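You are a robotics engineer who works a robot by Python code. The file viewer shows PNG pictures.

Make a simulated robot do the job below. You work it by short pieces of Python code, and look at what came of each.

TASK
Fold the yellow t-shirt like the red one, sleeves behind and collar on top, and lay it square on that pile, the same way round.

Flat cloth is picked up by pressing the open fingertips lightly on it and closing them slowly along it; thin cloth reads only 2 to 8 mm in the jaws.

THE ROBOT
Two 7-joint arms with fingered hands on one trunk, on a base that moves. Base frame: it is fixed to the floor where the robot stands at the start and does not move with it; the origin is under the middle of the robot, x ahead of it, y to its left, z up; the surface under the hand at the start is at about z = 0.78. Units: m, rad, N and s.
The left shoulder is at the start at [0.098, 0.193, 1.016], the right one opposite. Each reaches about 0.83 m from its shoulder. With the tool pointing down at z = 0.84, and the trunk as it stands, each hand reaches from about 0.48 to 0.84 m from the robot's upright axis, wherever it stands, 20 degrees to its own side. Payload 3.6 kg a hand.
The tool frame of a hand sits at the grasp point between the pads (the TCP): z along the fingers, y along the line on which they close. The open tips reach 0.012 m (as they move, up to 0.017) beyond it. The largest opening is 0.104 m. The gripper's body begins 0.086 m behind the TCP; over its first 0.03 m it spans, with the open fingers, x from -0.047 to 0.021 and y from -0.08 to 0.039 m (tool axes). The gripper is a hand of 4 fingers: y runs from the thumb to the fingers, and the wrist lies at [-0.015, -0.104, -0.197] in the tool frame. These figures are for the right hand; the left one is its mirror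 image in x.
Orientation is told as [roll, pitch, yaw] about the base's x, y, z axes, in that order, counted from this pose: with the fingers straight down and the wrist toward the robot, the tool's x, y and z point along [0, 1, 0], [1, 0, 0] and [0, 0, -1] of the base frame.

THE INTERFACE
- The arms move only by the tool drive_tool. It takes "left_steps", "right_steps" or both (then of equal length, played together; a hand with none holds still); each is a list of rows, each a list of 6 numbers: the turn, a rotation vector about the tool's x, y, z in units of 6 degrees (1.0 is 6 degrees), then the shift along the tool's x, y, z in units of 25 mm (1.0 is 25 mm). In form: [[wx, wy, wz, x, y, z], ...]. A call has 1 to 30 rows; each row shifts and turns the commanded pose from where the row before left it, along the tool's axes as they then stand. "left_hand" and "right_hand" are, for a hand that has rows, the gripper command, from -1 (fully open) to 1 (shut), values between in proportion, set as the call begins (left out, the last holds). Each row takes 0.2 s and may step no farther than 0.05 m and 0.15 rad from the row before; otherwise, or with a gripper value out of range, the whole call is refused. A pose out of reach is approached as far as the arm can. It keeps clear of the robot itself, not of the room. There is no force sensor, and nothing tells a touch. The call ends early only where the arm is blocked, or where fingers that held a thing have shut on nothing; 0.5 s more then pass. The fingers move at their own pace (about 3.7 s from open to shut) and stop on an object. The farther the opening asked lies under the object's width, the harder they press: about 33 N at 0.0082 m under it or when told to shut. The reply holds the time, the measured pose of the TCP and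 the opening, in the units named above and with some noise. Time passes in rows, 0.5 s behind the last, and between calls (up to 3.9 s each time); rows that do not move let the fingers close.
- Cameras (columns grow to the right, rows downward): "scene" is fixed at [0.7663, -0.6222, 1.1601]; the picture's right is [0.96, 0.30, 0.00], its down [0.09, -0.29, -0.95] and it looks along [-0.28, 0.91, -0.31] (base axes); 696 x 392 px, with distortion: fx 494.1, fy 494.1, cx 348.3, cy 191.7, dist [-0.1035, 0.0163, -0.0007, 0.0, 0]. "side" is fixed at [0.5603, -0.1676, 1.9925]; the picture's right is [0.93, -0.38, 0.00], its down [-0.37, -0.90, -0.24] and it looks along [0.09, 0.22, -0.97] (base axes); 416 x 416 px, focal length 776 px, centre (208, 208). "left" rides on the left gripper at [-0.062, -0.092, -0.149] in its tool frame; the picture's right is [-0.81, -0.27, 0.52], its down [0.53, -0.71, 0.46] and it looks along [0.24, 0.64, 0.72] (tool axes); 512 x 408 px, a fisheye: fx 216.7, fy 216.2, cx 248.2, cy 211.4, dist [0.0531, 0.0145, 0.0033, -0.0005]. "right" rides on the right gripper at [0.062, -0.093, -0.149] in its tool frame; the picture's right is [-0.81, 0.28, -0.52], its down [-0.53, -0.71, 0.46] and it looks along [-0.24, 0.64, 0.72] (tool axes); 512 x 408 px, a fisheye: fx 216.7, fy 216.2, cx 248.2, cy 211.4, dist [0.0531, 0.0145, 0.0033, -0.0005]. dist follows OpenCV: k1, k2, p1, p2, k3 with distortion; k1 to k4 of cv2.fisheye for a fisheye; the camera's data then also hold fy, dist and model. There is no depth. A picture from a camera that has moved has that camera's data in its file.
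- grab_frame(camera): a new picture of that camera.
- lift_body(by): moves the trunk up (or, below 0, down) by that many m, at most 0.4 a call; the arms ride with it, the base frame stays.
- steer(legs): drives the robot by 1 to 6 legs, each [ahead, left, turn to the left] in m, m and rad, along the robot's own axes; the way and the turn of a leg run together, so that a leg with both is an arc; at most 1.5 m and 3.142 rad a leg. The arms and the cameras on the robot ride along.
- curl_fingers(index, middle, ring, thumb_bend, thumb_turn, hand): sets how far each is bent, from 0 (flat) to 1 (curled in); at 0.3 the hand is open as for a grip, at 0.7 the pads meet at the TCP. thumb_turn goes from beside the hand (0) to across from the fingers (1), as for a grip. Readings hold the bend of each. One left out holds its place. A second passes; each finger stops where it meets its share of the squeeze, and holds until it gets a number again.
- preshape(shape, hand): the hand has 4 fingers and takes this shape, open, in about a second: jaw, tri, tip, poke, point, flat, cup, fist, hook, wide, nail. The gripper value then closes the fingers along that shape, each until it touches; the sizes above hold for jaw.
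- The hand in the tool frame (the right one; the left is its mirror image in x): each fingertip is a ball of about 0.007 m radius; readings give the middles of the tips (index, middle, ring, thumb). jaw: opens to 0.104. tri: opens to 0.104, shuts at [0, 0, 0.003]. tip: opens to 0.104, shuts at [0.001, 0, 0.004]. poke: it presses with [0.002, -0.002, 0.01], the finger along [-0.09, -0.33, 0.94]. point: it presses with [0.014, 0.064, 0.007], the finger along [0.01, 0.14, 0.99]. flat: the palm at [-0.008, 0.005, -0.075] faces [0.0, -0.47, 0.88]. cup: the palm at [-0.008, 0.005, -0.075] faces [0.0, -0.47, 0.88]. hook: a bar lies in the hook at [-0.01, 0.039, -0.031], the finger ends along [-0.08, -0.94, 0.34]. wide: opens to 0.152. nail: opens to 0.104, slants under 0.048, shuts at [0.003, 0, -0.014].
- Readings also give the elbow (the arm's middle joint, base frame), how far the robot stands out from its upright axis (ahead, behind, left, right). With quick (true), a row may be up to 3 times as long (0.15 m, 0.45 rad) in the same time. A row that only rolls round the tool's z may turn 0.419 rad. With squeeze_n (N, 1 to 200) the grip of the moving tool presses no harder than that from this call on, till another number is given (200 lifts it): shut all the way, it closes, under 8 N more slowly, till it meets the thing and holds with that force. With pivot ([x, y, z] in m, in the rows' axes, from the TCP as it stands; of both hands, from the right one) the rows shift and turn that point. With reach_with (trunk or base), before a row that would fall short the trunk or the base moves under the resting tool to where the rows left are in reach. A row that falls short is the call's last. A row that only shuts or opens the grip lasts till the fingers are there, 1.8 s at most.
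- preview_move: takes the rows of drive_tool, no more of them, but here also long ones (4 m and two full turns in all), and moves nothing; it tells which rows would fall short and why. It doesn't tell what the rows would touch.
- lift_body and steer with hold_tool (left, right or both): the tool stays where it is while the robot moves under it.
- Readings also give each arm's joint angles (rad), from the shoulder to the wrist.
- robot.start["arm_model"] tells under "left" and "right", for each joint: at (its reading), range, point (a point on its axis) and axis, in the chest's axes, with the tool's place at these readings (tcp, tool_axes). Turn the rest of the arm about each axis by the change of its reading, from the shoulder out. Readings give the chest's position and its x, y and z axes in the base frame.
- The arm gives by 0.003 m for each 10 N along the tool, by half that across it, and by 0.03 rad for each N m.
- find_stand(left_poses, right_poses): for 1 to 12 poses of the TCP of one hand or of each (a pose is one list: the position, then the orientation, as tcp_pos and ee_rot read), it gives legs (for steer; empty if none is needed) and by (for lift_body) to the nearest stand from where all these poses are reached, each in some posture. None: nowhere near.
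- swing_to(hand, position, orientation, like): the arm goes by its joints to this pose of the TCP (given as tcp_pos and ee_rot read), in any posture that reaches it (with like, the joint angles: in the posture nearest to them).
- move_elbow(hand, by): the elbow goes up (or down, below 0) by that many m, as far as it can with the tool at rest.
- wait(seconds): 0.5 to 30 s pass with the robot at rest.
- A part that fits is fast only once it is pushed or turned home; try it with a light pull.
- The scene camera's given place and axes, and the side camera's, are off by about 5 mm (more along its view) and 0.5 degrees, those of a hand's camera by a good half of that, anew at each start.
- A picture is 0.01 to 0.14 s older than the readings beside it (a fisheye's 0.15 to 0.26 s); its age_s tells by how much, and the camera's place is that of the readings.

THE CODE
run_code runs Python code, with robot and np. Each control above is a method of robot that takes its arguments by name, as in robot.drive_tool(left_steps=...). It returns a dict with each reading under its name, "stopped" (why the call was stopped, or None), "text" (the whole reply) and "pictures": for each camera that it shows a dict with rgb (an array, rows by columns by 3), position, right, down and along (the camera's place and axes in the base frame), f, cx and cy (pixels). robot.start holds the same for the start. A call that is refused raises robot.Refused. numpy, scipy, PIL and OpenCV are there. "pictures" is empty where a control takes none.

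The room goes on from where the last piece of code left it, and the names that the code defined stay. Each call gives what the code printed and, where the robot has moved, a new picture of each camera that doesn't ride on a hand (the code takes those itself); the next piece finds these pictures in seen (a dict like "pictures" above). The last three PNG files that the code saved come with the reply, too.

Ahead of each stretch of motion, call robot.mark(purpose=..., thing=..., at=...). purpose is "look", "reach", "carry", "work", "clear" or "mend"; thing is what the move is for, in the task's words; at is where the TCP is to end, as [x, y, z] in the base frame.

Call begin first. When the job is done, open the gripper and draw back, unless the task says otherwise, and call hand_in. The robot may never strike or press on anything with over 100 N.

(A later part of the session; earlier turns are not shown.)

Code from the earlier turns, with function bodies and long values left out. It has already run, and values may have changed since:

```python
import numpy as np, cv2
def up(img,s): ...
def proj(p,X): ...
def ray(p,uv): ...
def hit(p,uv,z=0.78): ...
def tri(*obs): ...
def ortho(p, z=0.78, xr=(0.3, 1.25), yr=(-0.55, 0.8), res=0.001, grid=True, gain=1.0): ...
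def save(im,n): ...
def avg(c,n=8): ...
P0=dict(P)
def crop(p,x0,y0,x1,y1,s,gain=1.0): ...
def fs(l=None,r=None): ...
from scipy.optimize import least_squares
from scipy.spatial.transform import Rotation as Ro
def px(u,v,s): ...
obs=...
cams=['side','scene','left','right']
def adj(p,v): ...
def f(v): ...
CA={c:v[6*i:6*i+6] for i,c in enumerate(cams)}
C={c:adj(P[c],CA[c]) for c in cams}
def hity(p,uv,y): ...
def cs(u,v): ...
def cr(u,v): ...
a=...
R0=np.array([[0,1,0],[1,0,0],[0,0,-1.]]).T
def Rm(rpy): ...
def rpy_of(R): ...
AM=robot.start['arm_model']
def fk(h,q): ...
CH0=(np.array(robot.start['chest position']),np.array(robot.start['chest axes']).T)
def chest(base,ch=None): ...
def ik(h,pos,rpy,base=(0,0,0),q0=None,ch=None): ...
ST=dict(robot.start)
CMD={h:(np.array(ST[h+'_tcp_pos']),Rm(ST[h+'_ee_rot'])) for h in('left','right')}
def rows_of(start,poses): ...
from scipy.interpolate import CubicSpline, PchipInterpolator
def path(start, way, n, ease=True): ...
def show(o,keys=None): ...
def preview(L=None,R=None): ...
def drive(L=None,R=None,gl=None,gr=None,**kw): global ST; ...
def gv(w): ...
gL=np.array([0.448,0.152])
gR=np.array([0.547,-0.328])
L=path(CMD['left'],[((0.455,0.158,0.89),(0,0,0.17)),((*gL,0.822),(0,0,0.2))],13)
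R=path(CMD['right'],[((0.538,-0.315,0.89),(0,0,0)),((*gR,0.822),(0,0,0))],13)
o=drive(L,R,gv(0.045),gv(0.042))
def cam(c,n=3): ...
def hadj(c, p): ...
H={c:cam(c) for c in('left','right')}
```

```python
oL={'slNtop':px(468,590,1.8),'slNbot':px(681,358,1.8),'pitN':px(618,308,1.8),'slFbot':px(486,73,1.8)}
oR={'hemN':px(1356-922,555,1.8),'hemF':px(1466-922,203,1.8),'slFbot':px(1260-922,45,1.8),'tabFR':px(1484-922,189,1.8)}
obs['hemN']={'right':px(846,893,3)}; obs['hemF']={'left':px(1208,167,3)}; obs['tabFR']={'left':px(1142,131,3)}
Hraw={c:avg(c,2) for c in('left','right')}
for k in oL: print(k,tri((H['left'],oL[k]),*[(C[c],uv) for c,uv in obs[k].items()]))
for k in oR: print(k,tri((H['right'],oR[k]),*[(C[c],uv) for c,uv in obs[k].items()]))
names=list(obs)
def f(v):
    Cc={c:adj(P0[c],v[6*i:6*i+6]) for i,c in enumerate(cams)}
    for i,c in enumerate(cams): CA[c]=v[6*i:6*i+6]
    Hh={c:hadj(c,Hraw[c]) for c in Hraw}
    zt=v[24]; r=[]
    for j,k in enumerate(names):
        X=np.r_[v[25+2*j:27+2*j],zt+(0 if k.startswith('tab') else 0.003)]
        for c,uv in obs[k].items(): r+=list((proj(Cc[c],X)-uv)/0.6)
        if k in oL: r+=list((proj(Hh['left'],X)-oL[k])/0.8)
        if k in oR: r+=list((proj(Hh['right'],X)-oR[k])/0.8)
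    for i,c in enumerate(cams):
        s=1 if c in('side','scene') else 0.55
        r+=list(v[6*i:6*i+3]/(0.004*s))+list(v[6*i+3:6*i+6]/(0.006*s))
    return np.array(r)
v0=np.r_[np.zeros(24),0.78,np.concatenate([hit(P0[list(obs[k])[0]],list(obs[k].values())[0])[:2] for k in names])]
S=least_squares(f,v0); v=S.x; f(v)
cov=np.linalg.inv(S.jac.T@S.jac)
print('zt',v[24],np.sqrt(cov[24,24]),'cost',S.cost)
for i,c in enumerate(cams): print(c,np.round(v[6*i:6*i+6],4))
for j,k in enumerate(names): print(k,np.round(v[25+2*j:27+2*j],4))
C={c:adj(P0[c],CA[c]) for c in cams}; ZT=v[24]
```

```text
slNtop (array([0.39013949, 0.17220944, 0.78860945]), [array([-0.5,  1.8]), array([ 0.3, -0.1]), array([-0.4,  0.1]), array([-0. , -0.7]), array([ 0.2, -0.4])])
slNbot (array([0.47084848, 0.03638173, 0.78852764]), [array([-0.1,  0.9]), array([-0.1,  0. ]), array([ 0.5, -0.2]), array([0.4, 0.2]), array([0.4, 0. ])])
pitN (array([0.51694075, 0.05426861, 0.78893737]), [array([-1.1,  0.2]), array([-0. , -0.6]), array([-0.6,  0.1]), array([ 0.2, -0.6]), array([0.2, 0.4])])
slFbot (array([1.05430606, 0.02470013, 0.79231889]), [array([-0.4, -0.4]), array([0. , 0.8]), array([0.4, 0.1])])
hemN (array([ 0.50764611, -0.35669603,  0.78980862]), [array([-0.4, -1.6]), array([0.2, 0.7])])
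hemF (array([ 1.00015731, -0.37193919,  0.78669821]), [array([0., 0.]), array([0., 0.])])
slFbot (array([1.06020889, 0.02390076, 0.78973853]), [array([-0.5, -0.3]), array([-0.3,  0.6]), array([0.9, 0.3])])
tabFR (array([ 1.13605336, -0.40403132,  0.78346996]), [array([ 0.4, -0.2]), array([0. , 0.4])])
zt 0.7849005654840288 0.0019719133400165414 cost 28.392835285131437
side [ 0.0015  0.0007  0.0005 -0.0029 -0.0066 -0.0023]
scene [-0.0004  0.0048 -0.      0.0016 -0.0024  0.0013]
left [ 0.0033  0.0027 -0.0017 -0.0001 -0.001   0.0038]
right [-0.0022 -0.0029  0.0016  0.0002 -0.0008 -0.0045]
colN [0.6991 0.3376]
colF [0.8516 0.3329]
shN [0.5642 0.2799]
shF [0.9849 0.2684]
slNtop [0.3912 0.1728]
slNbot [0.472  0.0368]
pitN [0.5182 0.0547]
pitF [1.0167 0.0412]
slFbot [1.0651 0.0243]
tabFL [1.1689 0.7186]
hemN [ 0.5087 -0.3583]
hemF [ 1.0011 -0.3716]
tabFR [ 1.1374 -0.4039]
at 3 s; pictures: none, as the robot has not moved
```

```python
def line(h,pos,n,rpy=None,ease=True):
    return path(CMD[h],[(pos,rpy_of(CMD[h][1]) if rpy is None else rpy)],n,ease)
o=drive(line('left',(0.448,0.152,0.7965),5),line('right',(0.545,-0.328,0.7965),5)); show(o)
print(o['left_bend'],o['right_bend'])
def hands(s=1.8,name='hands.png'):
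    global H
    H={c:cam(c,2) for c in('left','right')}
    save(np.hstack([up(H['left']['rgb'],s),up(H['right']['rgb'],s)]),name)
def tips(s=5,name='tips.png'):
    save(np.hstack([crop(H['left'],180,170,340,340,s,1.3),crop(H['right'],170,170,330,340,s,1.1)]),name)
hands(); tips()
```

```text
stopped : None
clock : 4.5
left_tcp_pos : [0.4479, 0.1514, 0.7971]
left_ee_rot : [-0.005, 0.004, 0.197]
left_grip_width : 0.0437
left_fingertips : [[-0.0063, 0.0292, 0.0043], [0.0111, 0.0289, 0.0043], [0.027, 0.0307, -0.0001], [0.0006, -0.0297, 0.0035]]
left_elbow : [0.297, 0.432, 0.978]
right_tcp_pos : [0.5448, -0.3274, 0.7964]
right_ee_rot : [0.0, 0.0, 0.0]
right_grip_width : 0.0418
right_fingertips : [[0.0054, 0.0283, 0.0039], [-0.0112, 0.0287, 0.004], [-0.0269, 0.029, -0.0001], [-0.0009, -0.0278, 0.0031]]
right_elbow : [0.192, -0.491, 1.008]
robot x, y, heading : [-0.0025, 0.0023, 0.002]
chest position : [0.0818, -0.0, 1.0269]
[0.53, 0.53, 0.53, 0.54, 1.0] [0.54, 0.54, 0.54, 0.53, 1.0]
at 4 s; pictures: scene, side, hands.png, tips.png
```

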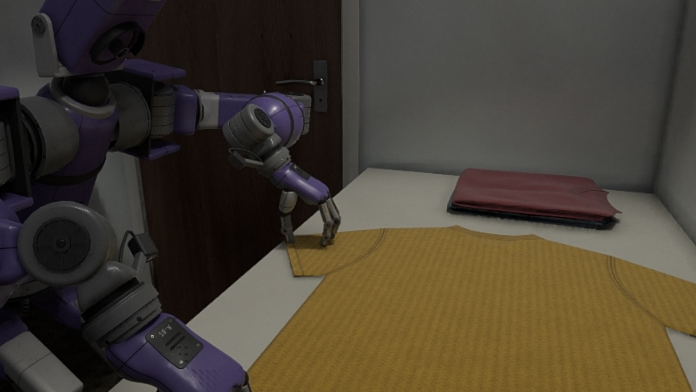

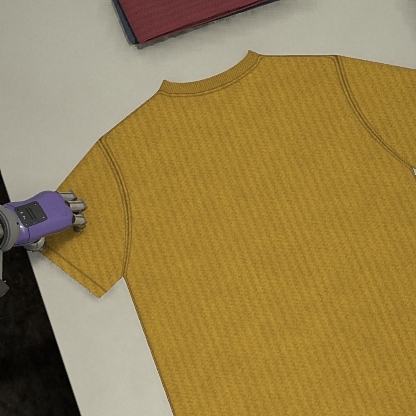

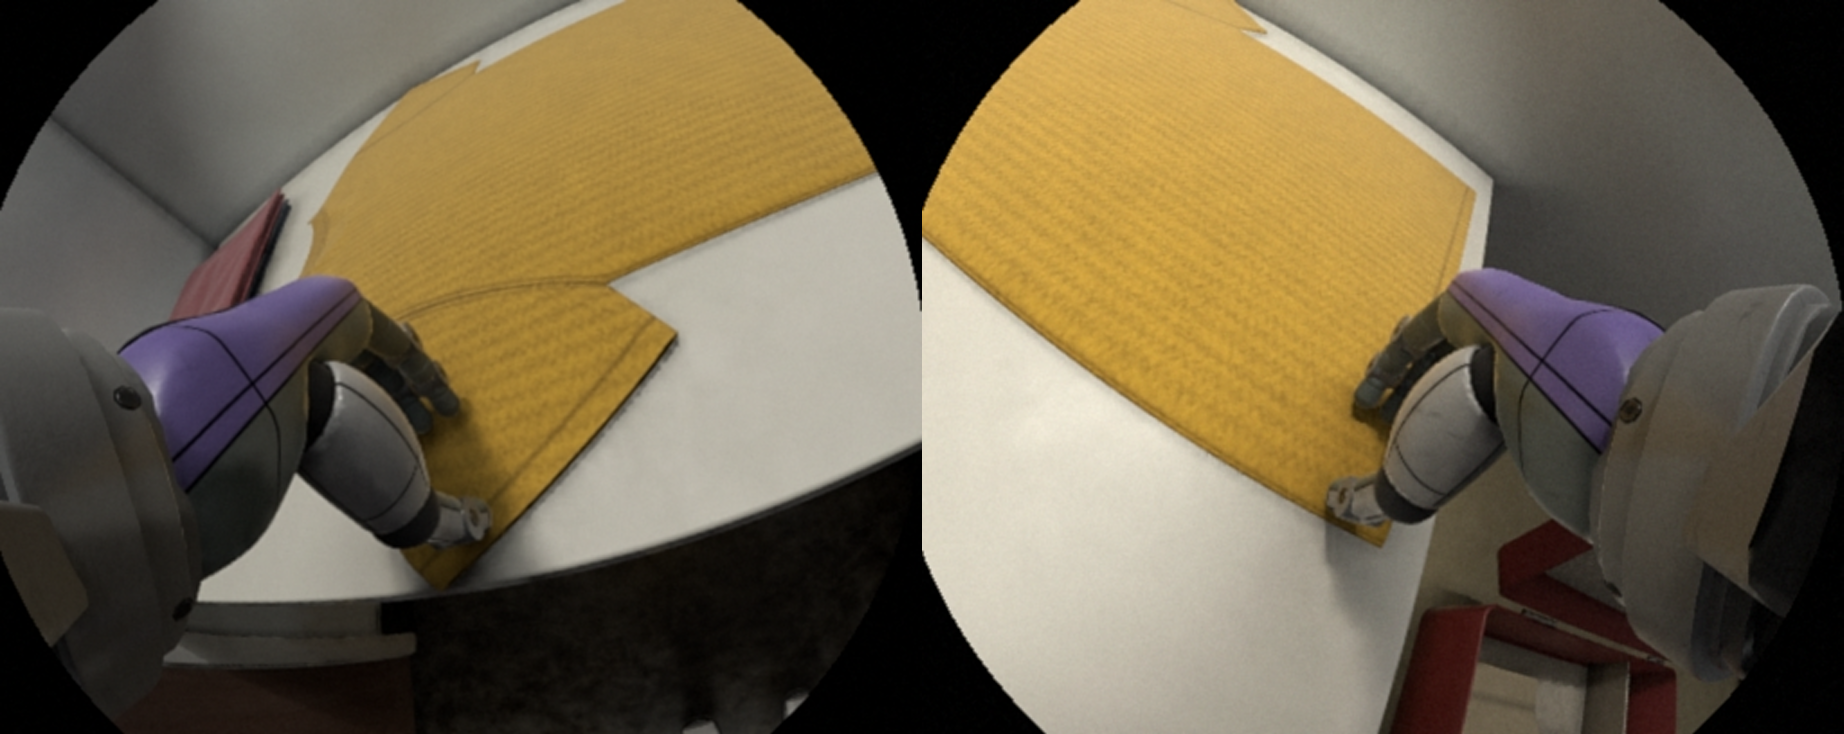

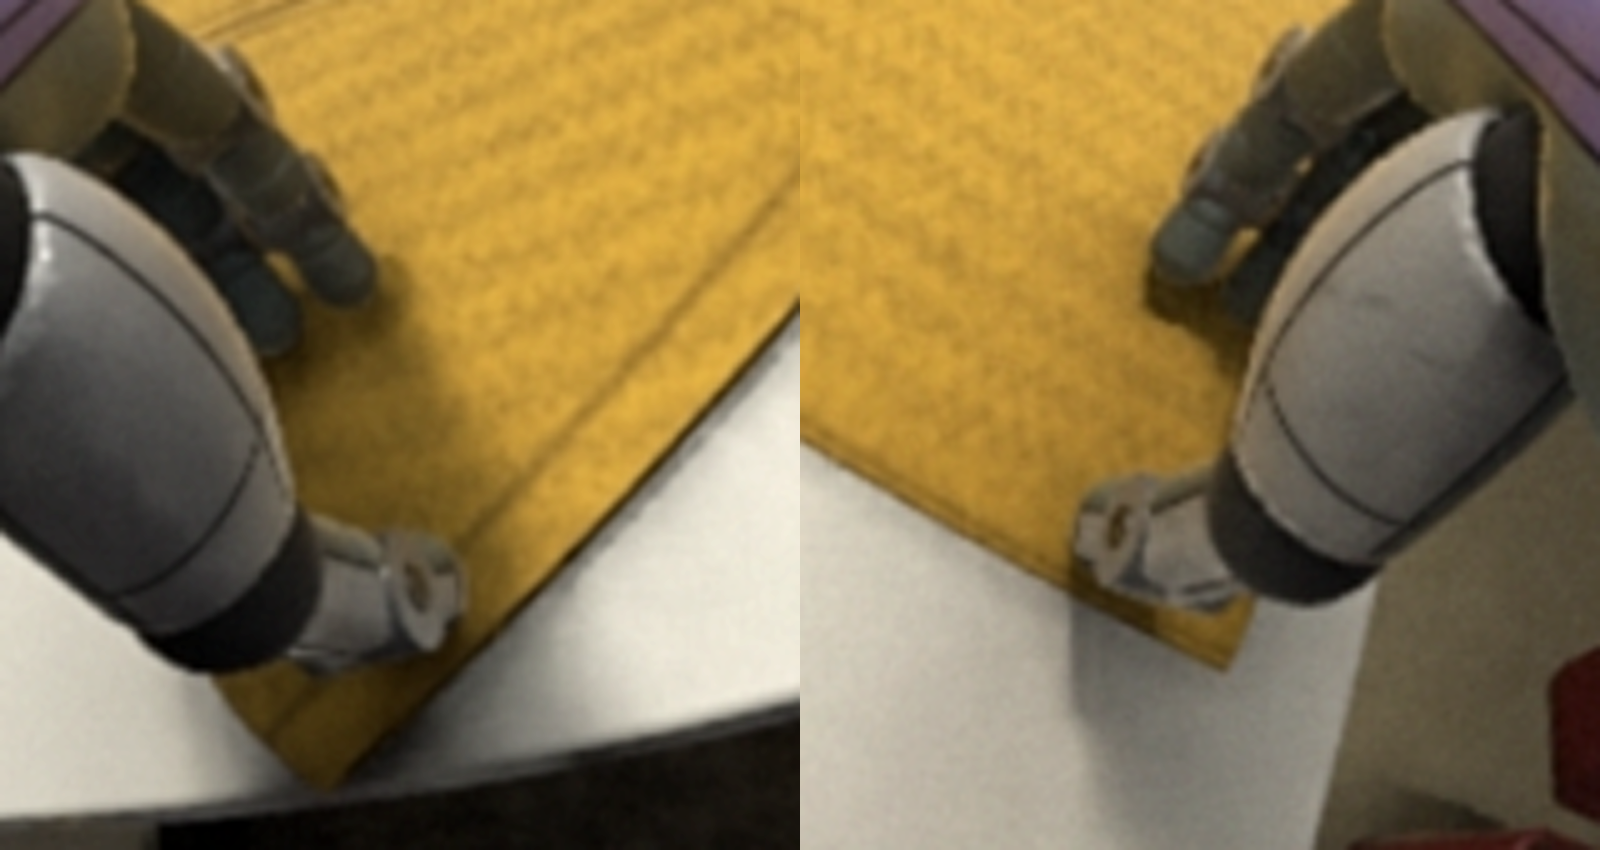

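```python
for z in (0.7935,0.791,0.7885):
    o=drive(line('left',(0.448,0.152,z),1),line('right',(0.545,-0.328,z),1))
    print(z); show(o,['left_tcp_pos','left_ee_rot','left_fingertips','right_tcp_pos','right_ee_rot','right_fingertips'])
    if o['left_tcp_pos'][2]-z>0.0015 or o['right_tcp_pos'][2]-z>0.001: break
hands(); tips()
```

```text
0.7935
left_tcp_pos : [0.4479, 0.1513, 0.7939]
left_ee_rot : [-0.005, 0.003, 0.195]
left_fingertips : [[-0.0063, 0.0292, 0.0043], [0.0111, 0.0289, 0.0043], [0.027, 0.0307, -0.0001], [0.0006, -0.0297, 0.0035]]
right_tcp_pos : [0.5448, -0.3274, 0.7937]
right_ee_rot : [0.0, 0.0, 0.0]
right_fingertips : [[0.0054, 0.0283, 0.0039], [-0.0112, 0.0287, 0.004], [-0.0269, 0.029, -0.0001], [-0.0009, -0.0278, 0.0031]]
0.791
left_tcp_pos : [0.4479, 0.1513, 0.7934]
left_ee_rot : [-0.005, 0.0, 0.196]
left_fingertips : [[-0.0063, 0.0292, 0.0043], [0.0109, 0.0293, 0.0035], [0.027, 0.0307, -0.0001], [0.0006, -0.0297, 0.0035]]
right_tcp_pos : [0.5448, -0.3273, 0.7932]
right_ee_rot : [0.0, -0.003, 0.0]
right_fingertips : [[0.0054, 0.0283, 0.0039], [-0.0106, 0.028, 0.003], [-0.0269, 0.029, -0.0001], [-0.0009, -0.0278, 0.0031]]
at 6 s; pictures: scene, side, hands.png, tips.png
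```

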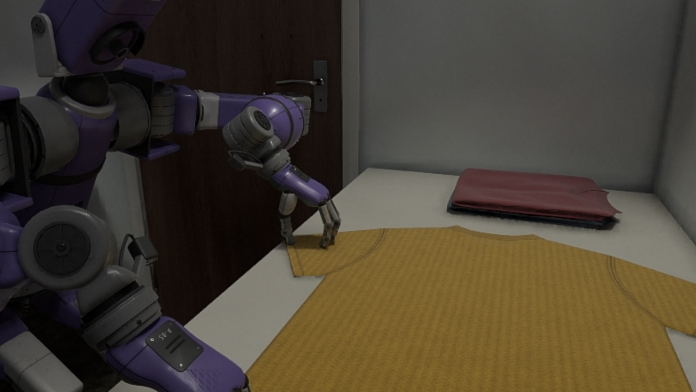

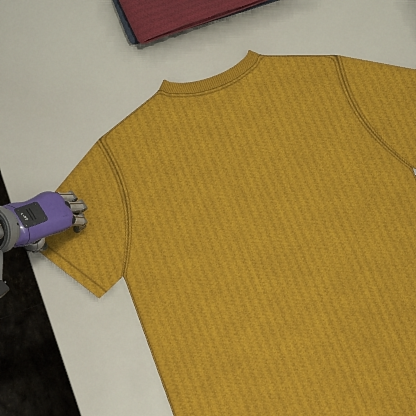

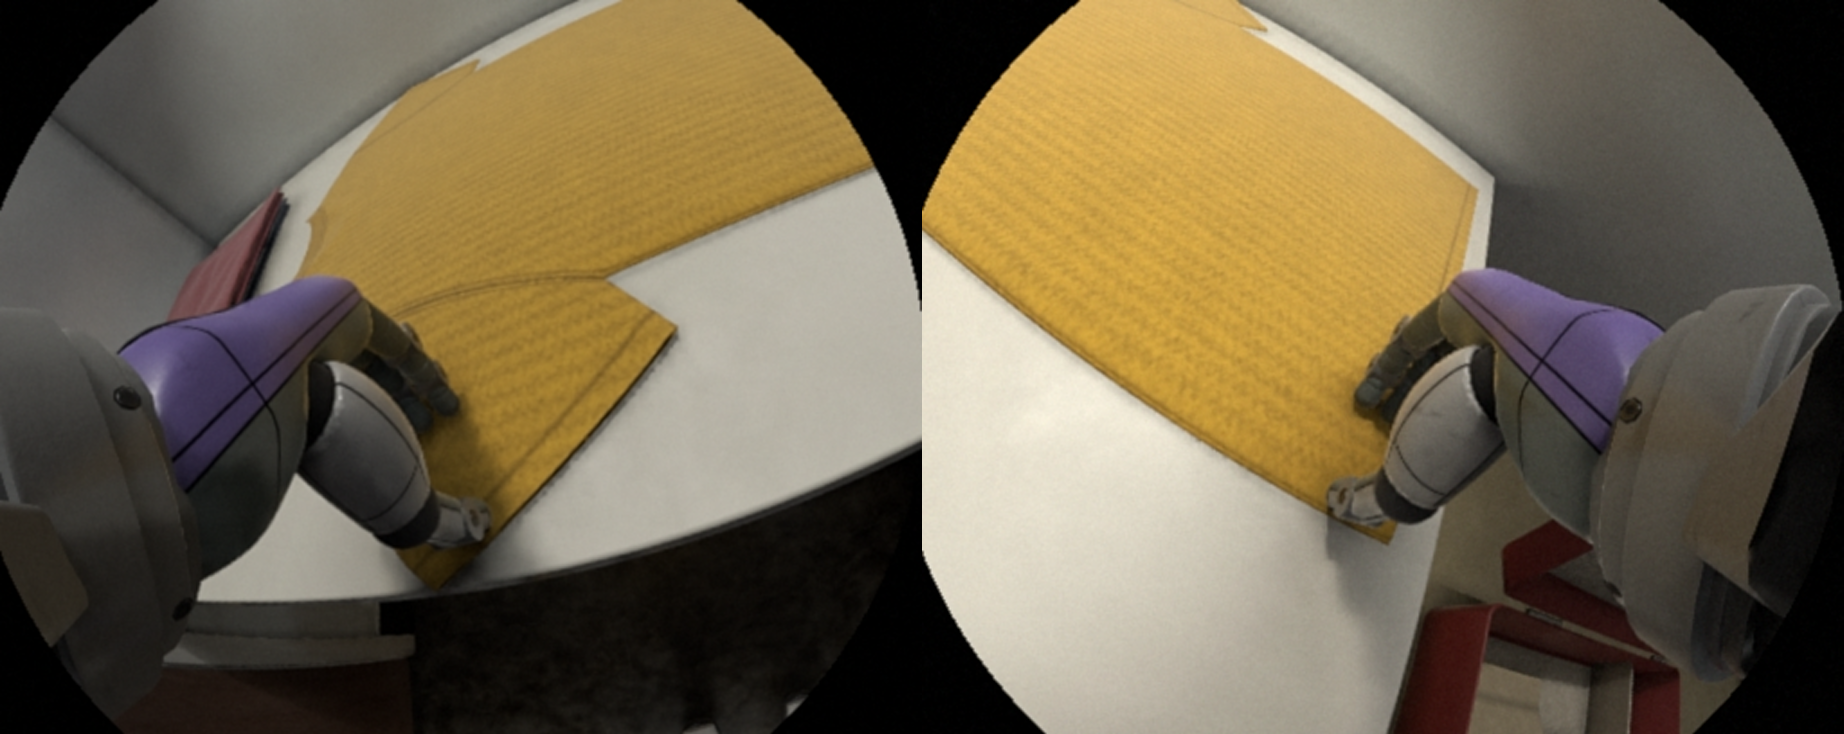

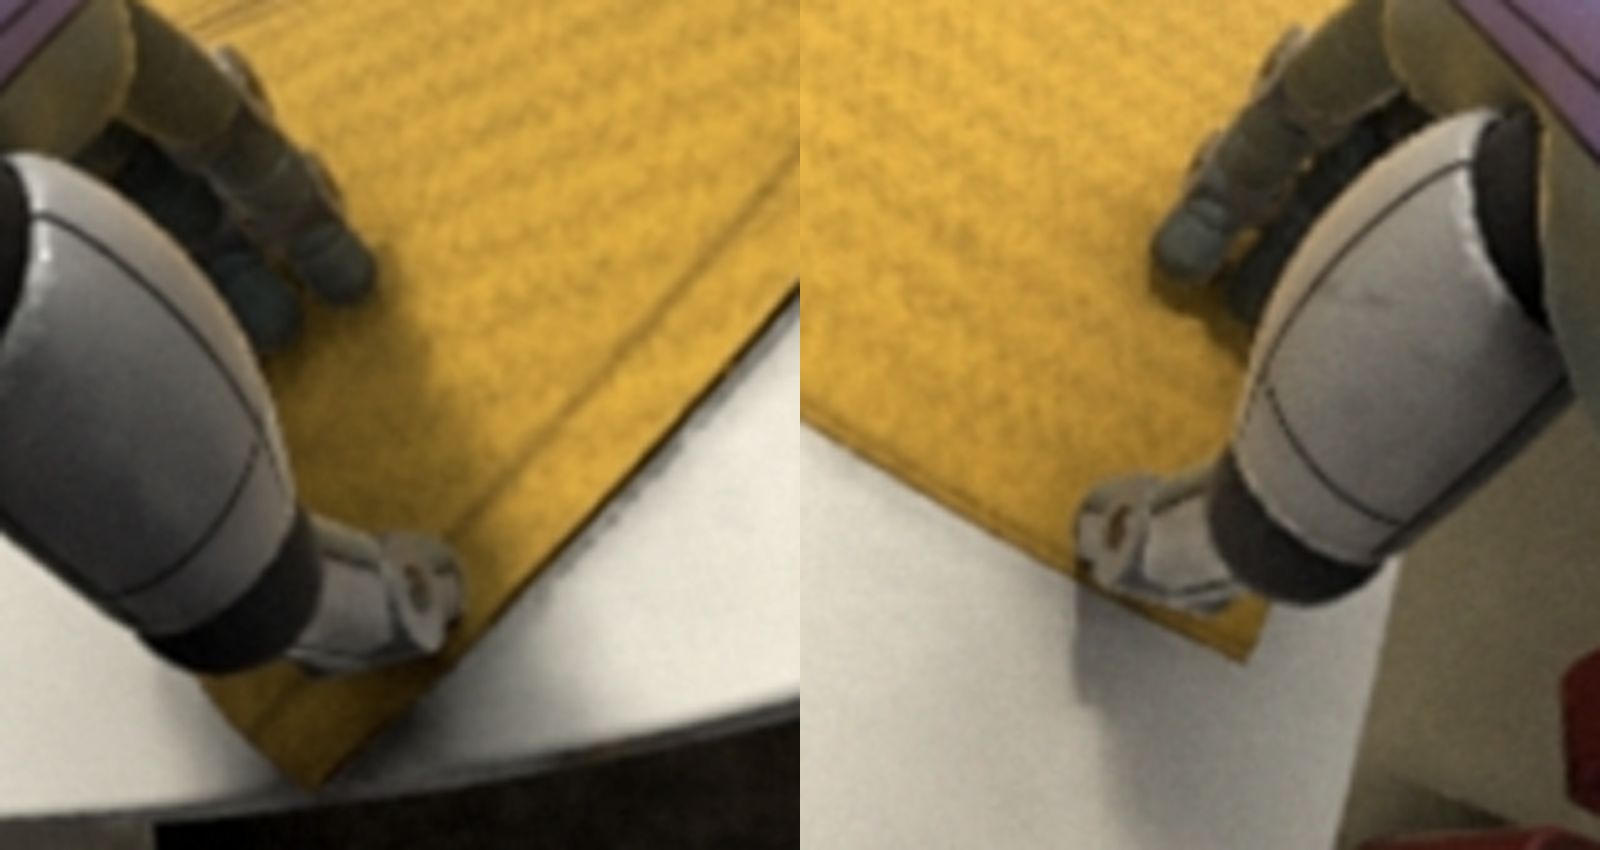

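```python
ZC=0.7935
def closing(h,shift,z,n=8,hold=3):
    p,R=CMD[h]; out=[]
    for i in range(1,n+1):
        q=p+R[:,1]*shift*i/n; q[2]=z; out.append((q,R))
    return out+[out[-1]]*hold
o=drive(closing('left',0.018,0.792),closing('right',0.017,0.792),1,1); show(o)
hands(); tips()
```

```text
stopped : None
clock : 8.6
left_tcp_pos : [0.4656, 0.1555, 0.7941]
left_ee_rot : [0.0, 0.0, 0.199]
left_grip_width : 0.0
left_fingertips : [[-0.0072, 0.0036, 0.0044], [0.0113, 0.0028, 0.0047], [0.0264, 0.0001, 0.0016], [-0.0001, -0.009, 0.0035]]
left_elbow : [0.297, 0.432, 0.976]
right_tcp_pos : [0.5617, -0.3279, 0.7936]
right_ee_rot : [0.0, 0.0, 0.0]
right_grip_width : 0.0
right_fingertips : [[0.0063, 0.0021, 0.0042], [-0.0104, -0.0003, 0.0025], [-0.0266, 0.0004, 0.0009], [0.0015, -0.011, 0.0028]]
right_elbow : [0.207, -0.486, 1.006]
robot x, y, heading : [-0.0025, 0.0023, 0.002]
chest position : [0.0812, 0.0001, 1.027]
at 9 s; pictures: scene, side, hands.png, tips.png
```

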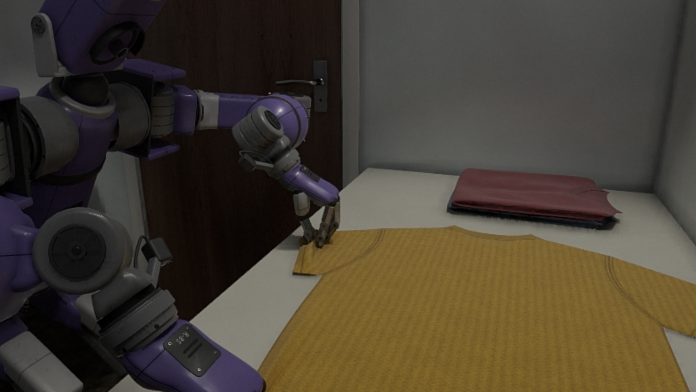

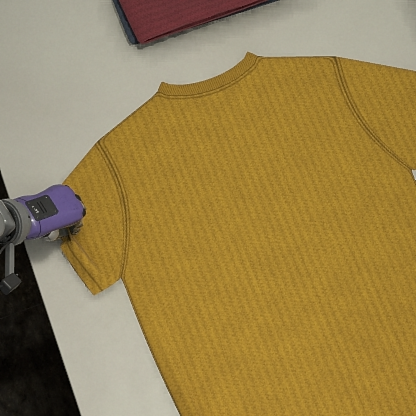

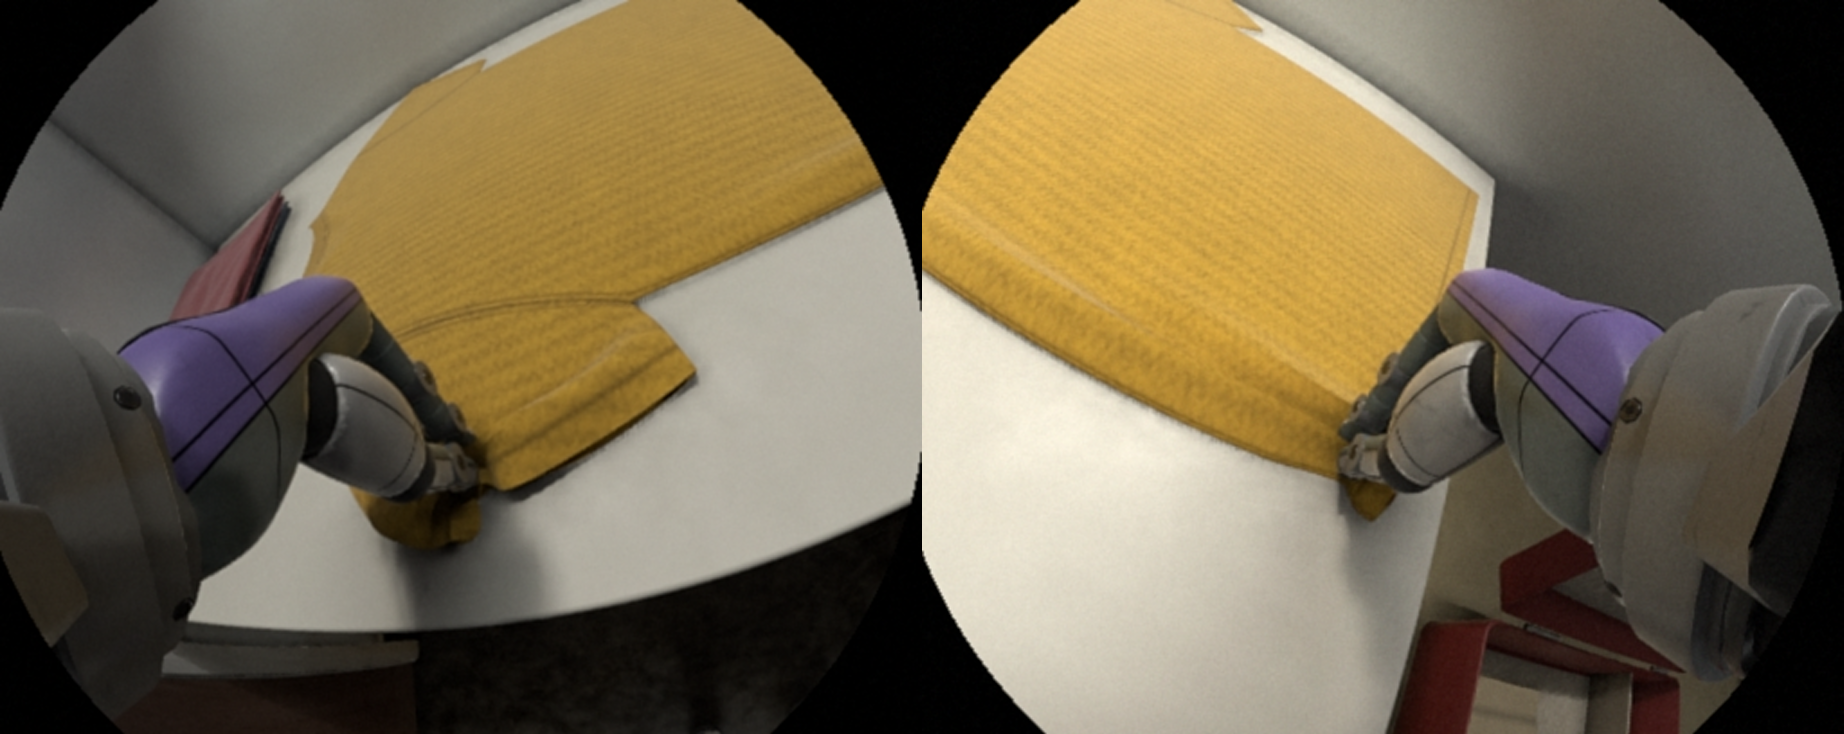

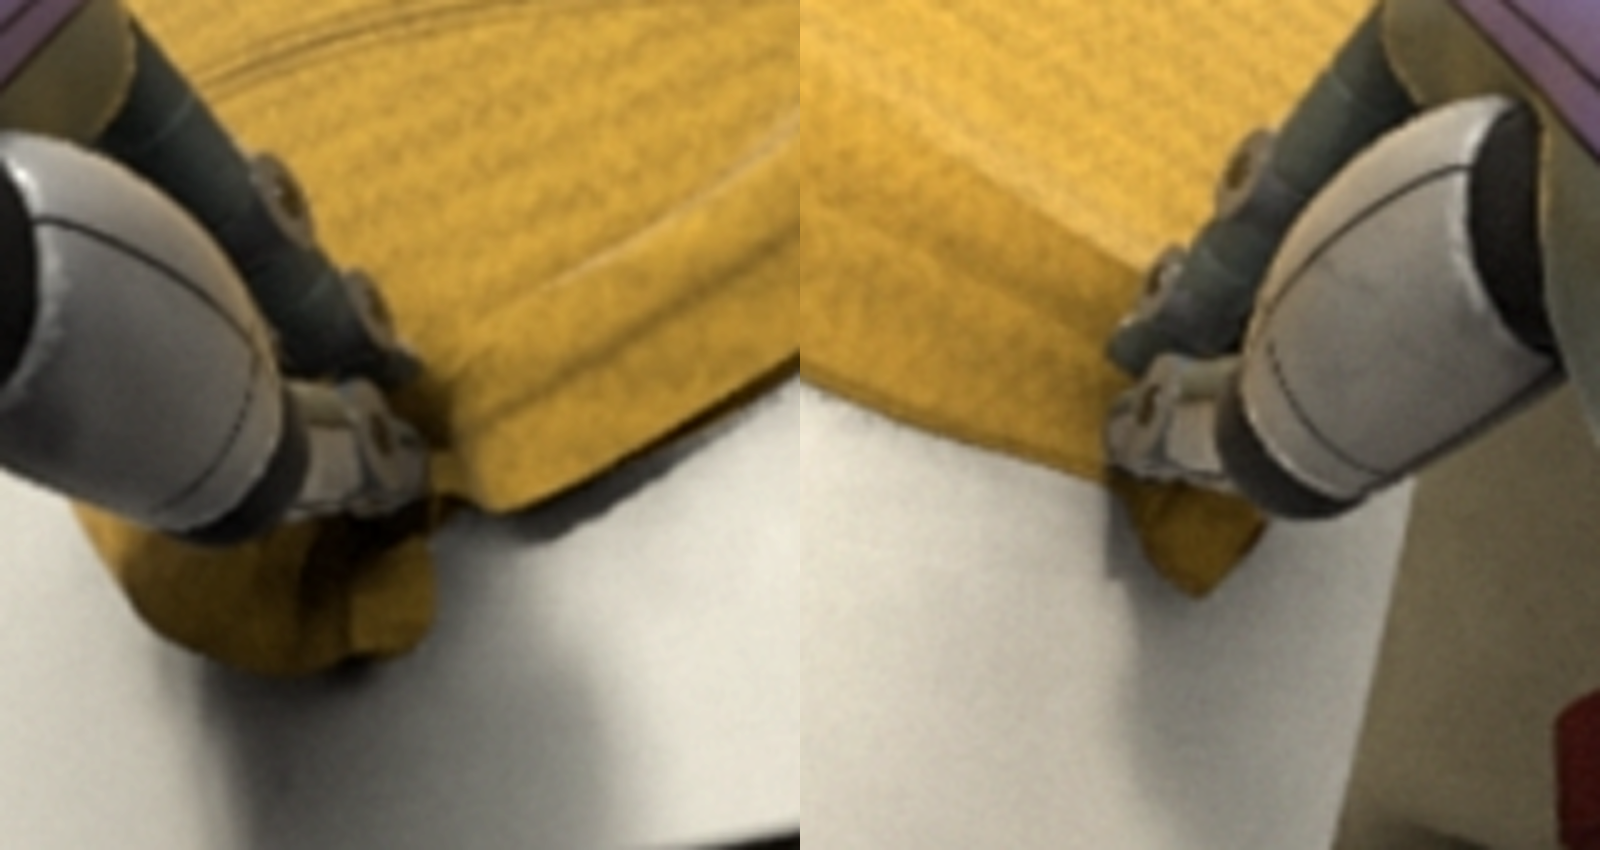

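```python
def top(c,name,z=0.787,xr=(0.35,1.2),yr=(-0.45,0.45),res=0.001,gain=1.1,p=None):
    p=p or cam(c); im=ortho(p,z,xr,yr,res,gain=gain)
    if name: save(im,name)
    return im
top('side','t.png')
for b in [(0.15,0,0),(0.2,0,0),(0.2,0,-0.15)]:
  print(b)
  for pos,rpy in [((0.66,0.15,0.935),(0,0.2,0)),((0.786,0.147,0.812),(0,0.5,-0.2)),((0.786,0.147,0.812),(0,0.7,-0.2)),((0.84,0.147,0.86),(0,0.6,-0.2))]:
    print(pos,rpy,ik('left',pos,rpy,b))
  for pos,rpy in [((0.63,-0.33,0.845),(0,0.3,0)),((0.668,-0.33,0.812),(0,0.7,0))]:
    print(pos,rpy,ik('right',pos,rpy,b))
```

```text
(0.15, 0, 0)
(0.66, 0.15, 0.935) (0, 0.2, 0) {'err': 0.0, 'q': array([ 2.3 ,  0.84, -1.22,  2.  ,  1.38, -1.73,  1.1 ]), 'elbow': array([0.475, 0.406, 1.045]), 'wrist': array([0.597, 0.165, 1.149])}
(0.786, 0.147, 0.812) (0, 0.5, -0.2) {'err': 0.0001, 'q': array([ 2.13,  0.44, -1.32,  1.07,  1.34, -1.58,  0.4 ]), 'elbow': array([0.541, 0.301, 0.998]), 'wrist': array([0.792, 0.161, 1.035])}
(0.786, 0.147, 0.812) (0, 0.7, -0.2) {'err': 0.0002, 'q': array([ 2.17,  0.22, -1.31,  0.62,  1.35, -1.73,  0.18]), 'elbow': array([0.558, 0.233, 1.007]), 'wrist': array([0.835, 0.152, 1.03 ])}
(0.84, 0.147, 0.86) (0, 0.6, -0.2) {'err': 0.0148, 'q': array([ 2.3 ,  0.03, -1.26,  0.2 ,  1.27, -1.61, -0.04]), 'elbow': array([0.559, 0.176, 1.05 ]), 'wrist': array([0.846, 0.158, 1.082])}
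(0.63, -0.33, 0.845) (0, 0.3, 0) {'err': 0.0, 'q': array([ 2.33,  1.36, -1.54,  1.99, -1.7 ,  1.41, -2.5 ]), 'elbow': array([ 0.342, -0.491,  1.028]), 'wrist': array([ 0.589, -0.345,  1.064])}
(0.668, -0.33, 0.812) (0, 0.7, 0) {'err': 0.0, 'q': array([ 2.22,  1.  , -1.53,  1.43, -1.55,  1.66, -2.71]), 'elbow': array([ 0.442, -0.439,  1.018]), 'wrist': array([ 0.715, -0.345,  1.03 ])}
(0.2, 0, 0)
(0.66, 0.15, 0.935) (0, 0.2, 0) {'err': 0.0, 'q': array([ 2.32,  0.91, -1.2 ,  2.18,  1.45, -1.77,  1.23]), 'elbow': array([0.509, 0.422, 1.049]), 'wrist': array([0.597, 0.165, 1.149])}
(0.786, 0.147, 0.812) (0, 0.5, -0.2) {'err': 0.0, 'q': array([ 2.11,  0.59, -1.33,  1.41,  1.37, -1.61,  0.58]), 'elbow': array([0.571, 0.344, 0.993]), 'wrist': array([0.792, 0.161, 1.035])}
(0.786, 0.147, 0.812) (0, 0.7, -0.2) {'err': 0.0001, 'q': array([ 2.12,  0.45, -1.33,  1.12,  1.43, -1.76,  0.45]), 'elbow': array([0.59 , 0.302, 0.995]), 'wrist': array([0.835, 0.152, 1.03 ])}
(0.84, 0.147, 0.86) (0, 0.6, -0.2) {'err': 0.0001, 'q': array([ 2.23,  0.31, -1.3 ,  0.81,  1.37, -1.73,  0.27]), 'elbow': array([0.603, 0.261, 1.028]), 'wrist': array([0.868, 0.157, 1.082])}
(0.63, -0.33, 0.845) (0, 0.3, 0) {'err': 0.0, 'q': array([ 2.37,  1.5 , -1.55,  2.17, -1.68,  1.43, -2.46]), 'elbow': array([ 0.349, -0.502,  1.024]), 'wrist': array([ 0.589, -0.345,  1.064])}
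(0.668, -0.33, 0.812) (0, 0.7, 0) {'err': 0.0, 'q': array([ 2.24,  1.15, -1.55,  1.68, -1.53,  1.65, -2.61]), 'elbow': array([ 0.452, -0.465,  1.02 ]), 'wrist': array([ 0.715, -0.345,  1.03 ])}
(0.2, 0, -0.15)
(0.66, 0.15, 0.935) (0, 0.2, 0) {'err': 0.0, 'q': array([ 2.33,  1.14, -1.18,  2.29,  1.5 , -1.79,  1.24]), 'elbow': array([0.516, 0.423, 1.045]), 'wrist': array([0.597, 0.165, 1.149])}
(0.786, 0.147, 0.812) (0, 0.5, -0.2) {'err': 0.0, 'q': array([ 2.09,  0.85, -1.32,  1.56,  1.4 , -1.61,  0.64]), 'elbow': array([0.581, 0.355, 0.994]), 'wrist': array([0.792, 0.161, 1.035])}
(0.786, 0.147, 0.812) (0, 0.7, -0.2) {'err': 0.0, 'q': array([ 2.1 ,  0.72, -1.32,  1.32,  1.47, -1.76,  0.53]), 'elbow': array([0.602, 0.32 , 0.993]), 'wrist': array([0.835, 0.152, 1.03 ])}
(0.84, 0.147, 0.86) (0, 0.6, -0.2) {'err': 0.0001, 'q': array([ 2.2 ,  0.61, -1.29,  1.06,  1.41, -1.76,  0.38]), 'elbow': array([0.618, 0.289, 1.02 ]), 'wrist': array([0.868, 0.157, 1.082])}
(0.63, -0.33, 0.845) (0, 0.3, 0) {'err': 0.0, 'q': array([ 2.32,  1.24, -1.52,  2.09, -1.69,  1.41, -2.44]), 'elbow': array([ 0.351, -0.507,  1.03 ]), 'wrist': array([ 0.589, -0.345,  1.064])}
(0.668, -0.33, 0.812) (0, 0.7, 0) {'err': 0.0, 'q': array([ 2.22,  0.89, -1.53,  1.55, -1.54,  1.66, -2.63]), 'elbow': array([ 0.45 , -0.46 ,  1.017]), 'wrist': array([ 0.715, -0.345,  1.03 ])}
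at 9 s; pictures: t.png
```

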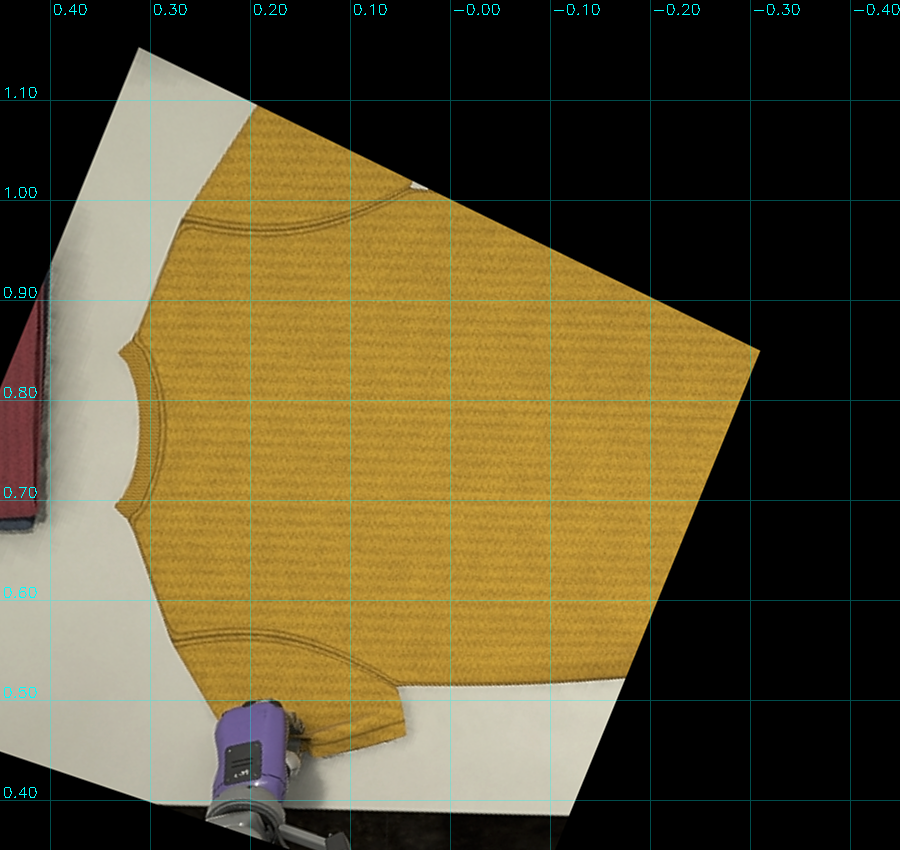

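```python
def arc(p0,p1,hgt,rpy0,rpy1,ts):
    p0=np.array(p0,float);p1=np.array(p1,float); out=[]
    for t in ts:
        s=0.5-0.5*np.cos(np.pi*t); p=p0+(p1-p0)*s; p[2]+=hgt*np.sin(np.pi*t)
        w=t*t*(3-2*t)*0.5+0.5*t*t
        out.append((p,Rm(np.array(rpy0)+(np.array(rpy1)-np.array(rpy0))*w)))
    return out
aL=dict(p0=CMD['left'][0]+[0,0,.002],p1=(0.79,0.149,0.812),hgt=0.135,rpy0=(0,0,0.2),rpy1=(0,0.7,-0.2))
aR=dict(p0=CMD['right'][0]+[0,0,.002],p1=(0.674,-0.333,0.812),hgt=0.055,rpy0=(0,0,0),rpy1=(0,0.7,0))
ts=np.linspace(0,0.56,14)[1:]
L=arc(ts=ts,**aL); R=arc(ts=ts,**aR)
print(preview(L,R))
robot.mark(purpose='work',thing='fold the near side and sleeve of the yellow t-shirt over its back',at=[0.79,0.149,0.812])
o=drive(L,R); show(o)
hands()
```

```text
every row is in reach
left fingertips at the last pose, as now bent (base frame): [[0.661, 0.145, 0.931], [0.658, 0.162, 0.933], [0.658, 0.179, 0.936], [0.649, 0.15, 0.936]]
right fingertips at the last pose, as now bent (base frame): [[0.629, -0.325, 0.854], [0.628, -0.341, 0.856], [0.628, -0.358, 0.858], [0.617, -0.33, 0.859]]
stopped : None
clock : 12.4
left_tcp_pos : [0.659, 0.1513, 0.9376]
left_ee_rot : [0.0, 0.319, 0.019]
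left_grip_width : 0.0
left_fingertips : [[-0.0062, 0.0053, 0.0054], [0.0098, 0.0006, 0.004], [0.0264, 0.0001, 0.0016], [-0.0008, -0.0087, 0.0038]]
left_elbow : [0.386, 0.305, 1.061]
right_tcp_pos : [0.6289, -0.3305, 0.859]
right_ee_rot : [0.0, 0.316, 0.002]
right_grip_width : 0.0
right_fingertips : [[0.0063, 0.0021, 0.0042], [-0.0104, -0.0003, 0.0025], [-0.0266, 0.0004, 0.0009], [0.0006, -0.0097, 0.0036]]
right_elbow : [0.314, -0.418, 1.037]
robot x, y, heading : [-0.0025, 0.0023, 0.002]
chest position : [0.0808, 0.0001, 1.0315]
at 14 s; pictures: scene, side, hands.png
```

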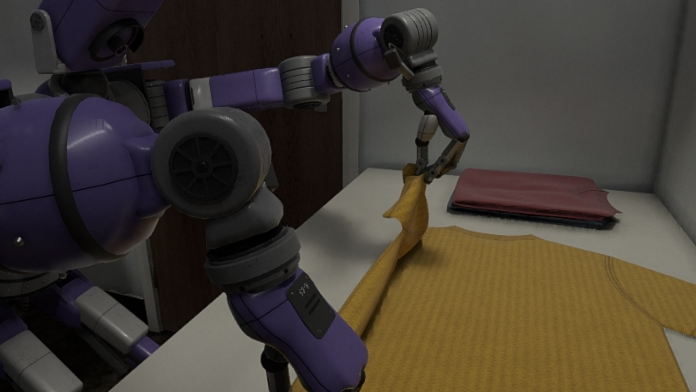

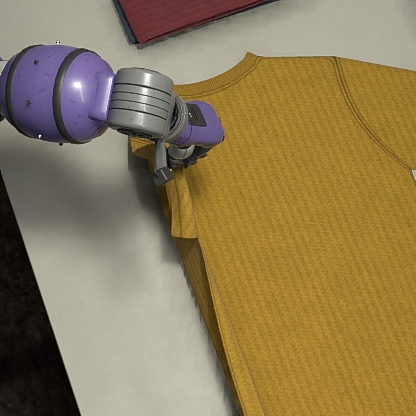

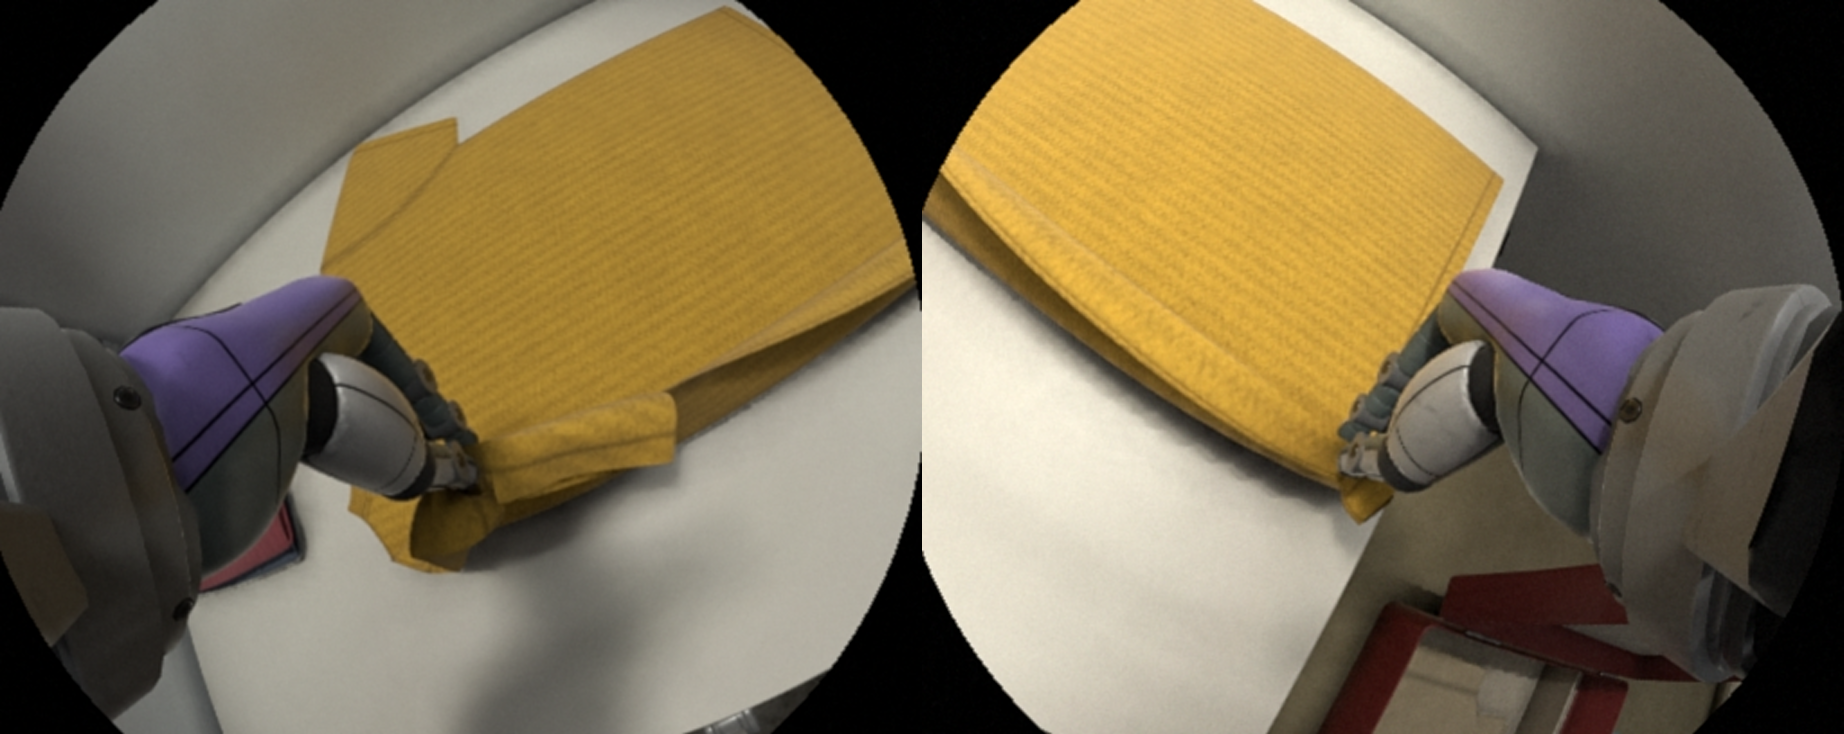

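```python
o=robot.steer(legs=[[0.19,0,0]],hold_tool='both'); ST=o; print(o['text'])
hands()
```

```text
clock: 18.3
left_tcp_pos: [0.6599, 0.152, 0.9371]
left_ee_rot: [0.0, 0.319, 0.021]
left_grip_width: 0.0
left_shape: jaw
left_bend: [0.67, 0.71, 0.72, 0.7, 1.0]
left_fingertips: [[-0.0062, 0.0053, 0.0054], [0.0098, 0.0006, 0.004], [0.0264, 0.0001, 0.0016], [-0.0008, -0.0087, 0.0038]]
left_joint angles: [2.316, 0.857, -1.199, 2.047, 1.524, -1.819, 1.176]
left_elbow: [0.512, 0.411, 1.048]
right_tcp_pos: [0.6304, -0.3308, 0.8583]
right_ee_rot: [-0.002, 0.314, 0.002]
right_grip_width: 0.0
right_shape: jaw
right_bend: [0.7, 0.72, 0.72, 0.69, 1.0]
right_fingertips: [[0.0059, 0.0028, 0.0042], [-0.0104, -0.0003, 0.0025], [-0.0266, 0.0004, 0.0009], [0.0006, -0.0097, 0.0036]]
right_joint angles: [2.302, 1.457, -1.442, 2.121, -1.658, 1.484, -2.48]
right_elbow: [0.352, -0.499, 1.025]
trunk travel left (down, up): [-0.243, 0.293]
robot x, y, heading: [0.1905, 0.0015, 0.003]
stands out: [0.54, 0.29, 0.48, 0.56]
chest position: [0.2734, 0.0, 1.0278]
chest axes: [[0.7974, 0.0, -0.6034], [0.0, 1.0, 0.0], [0.6034, 0.0, 0.7974]]
at 19 s; pictures: scene, side, hands.png
```

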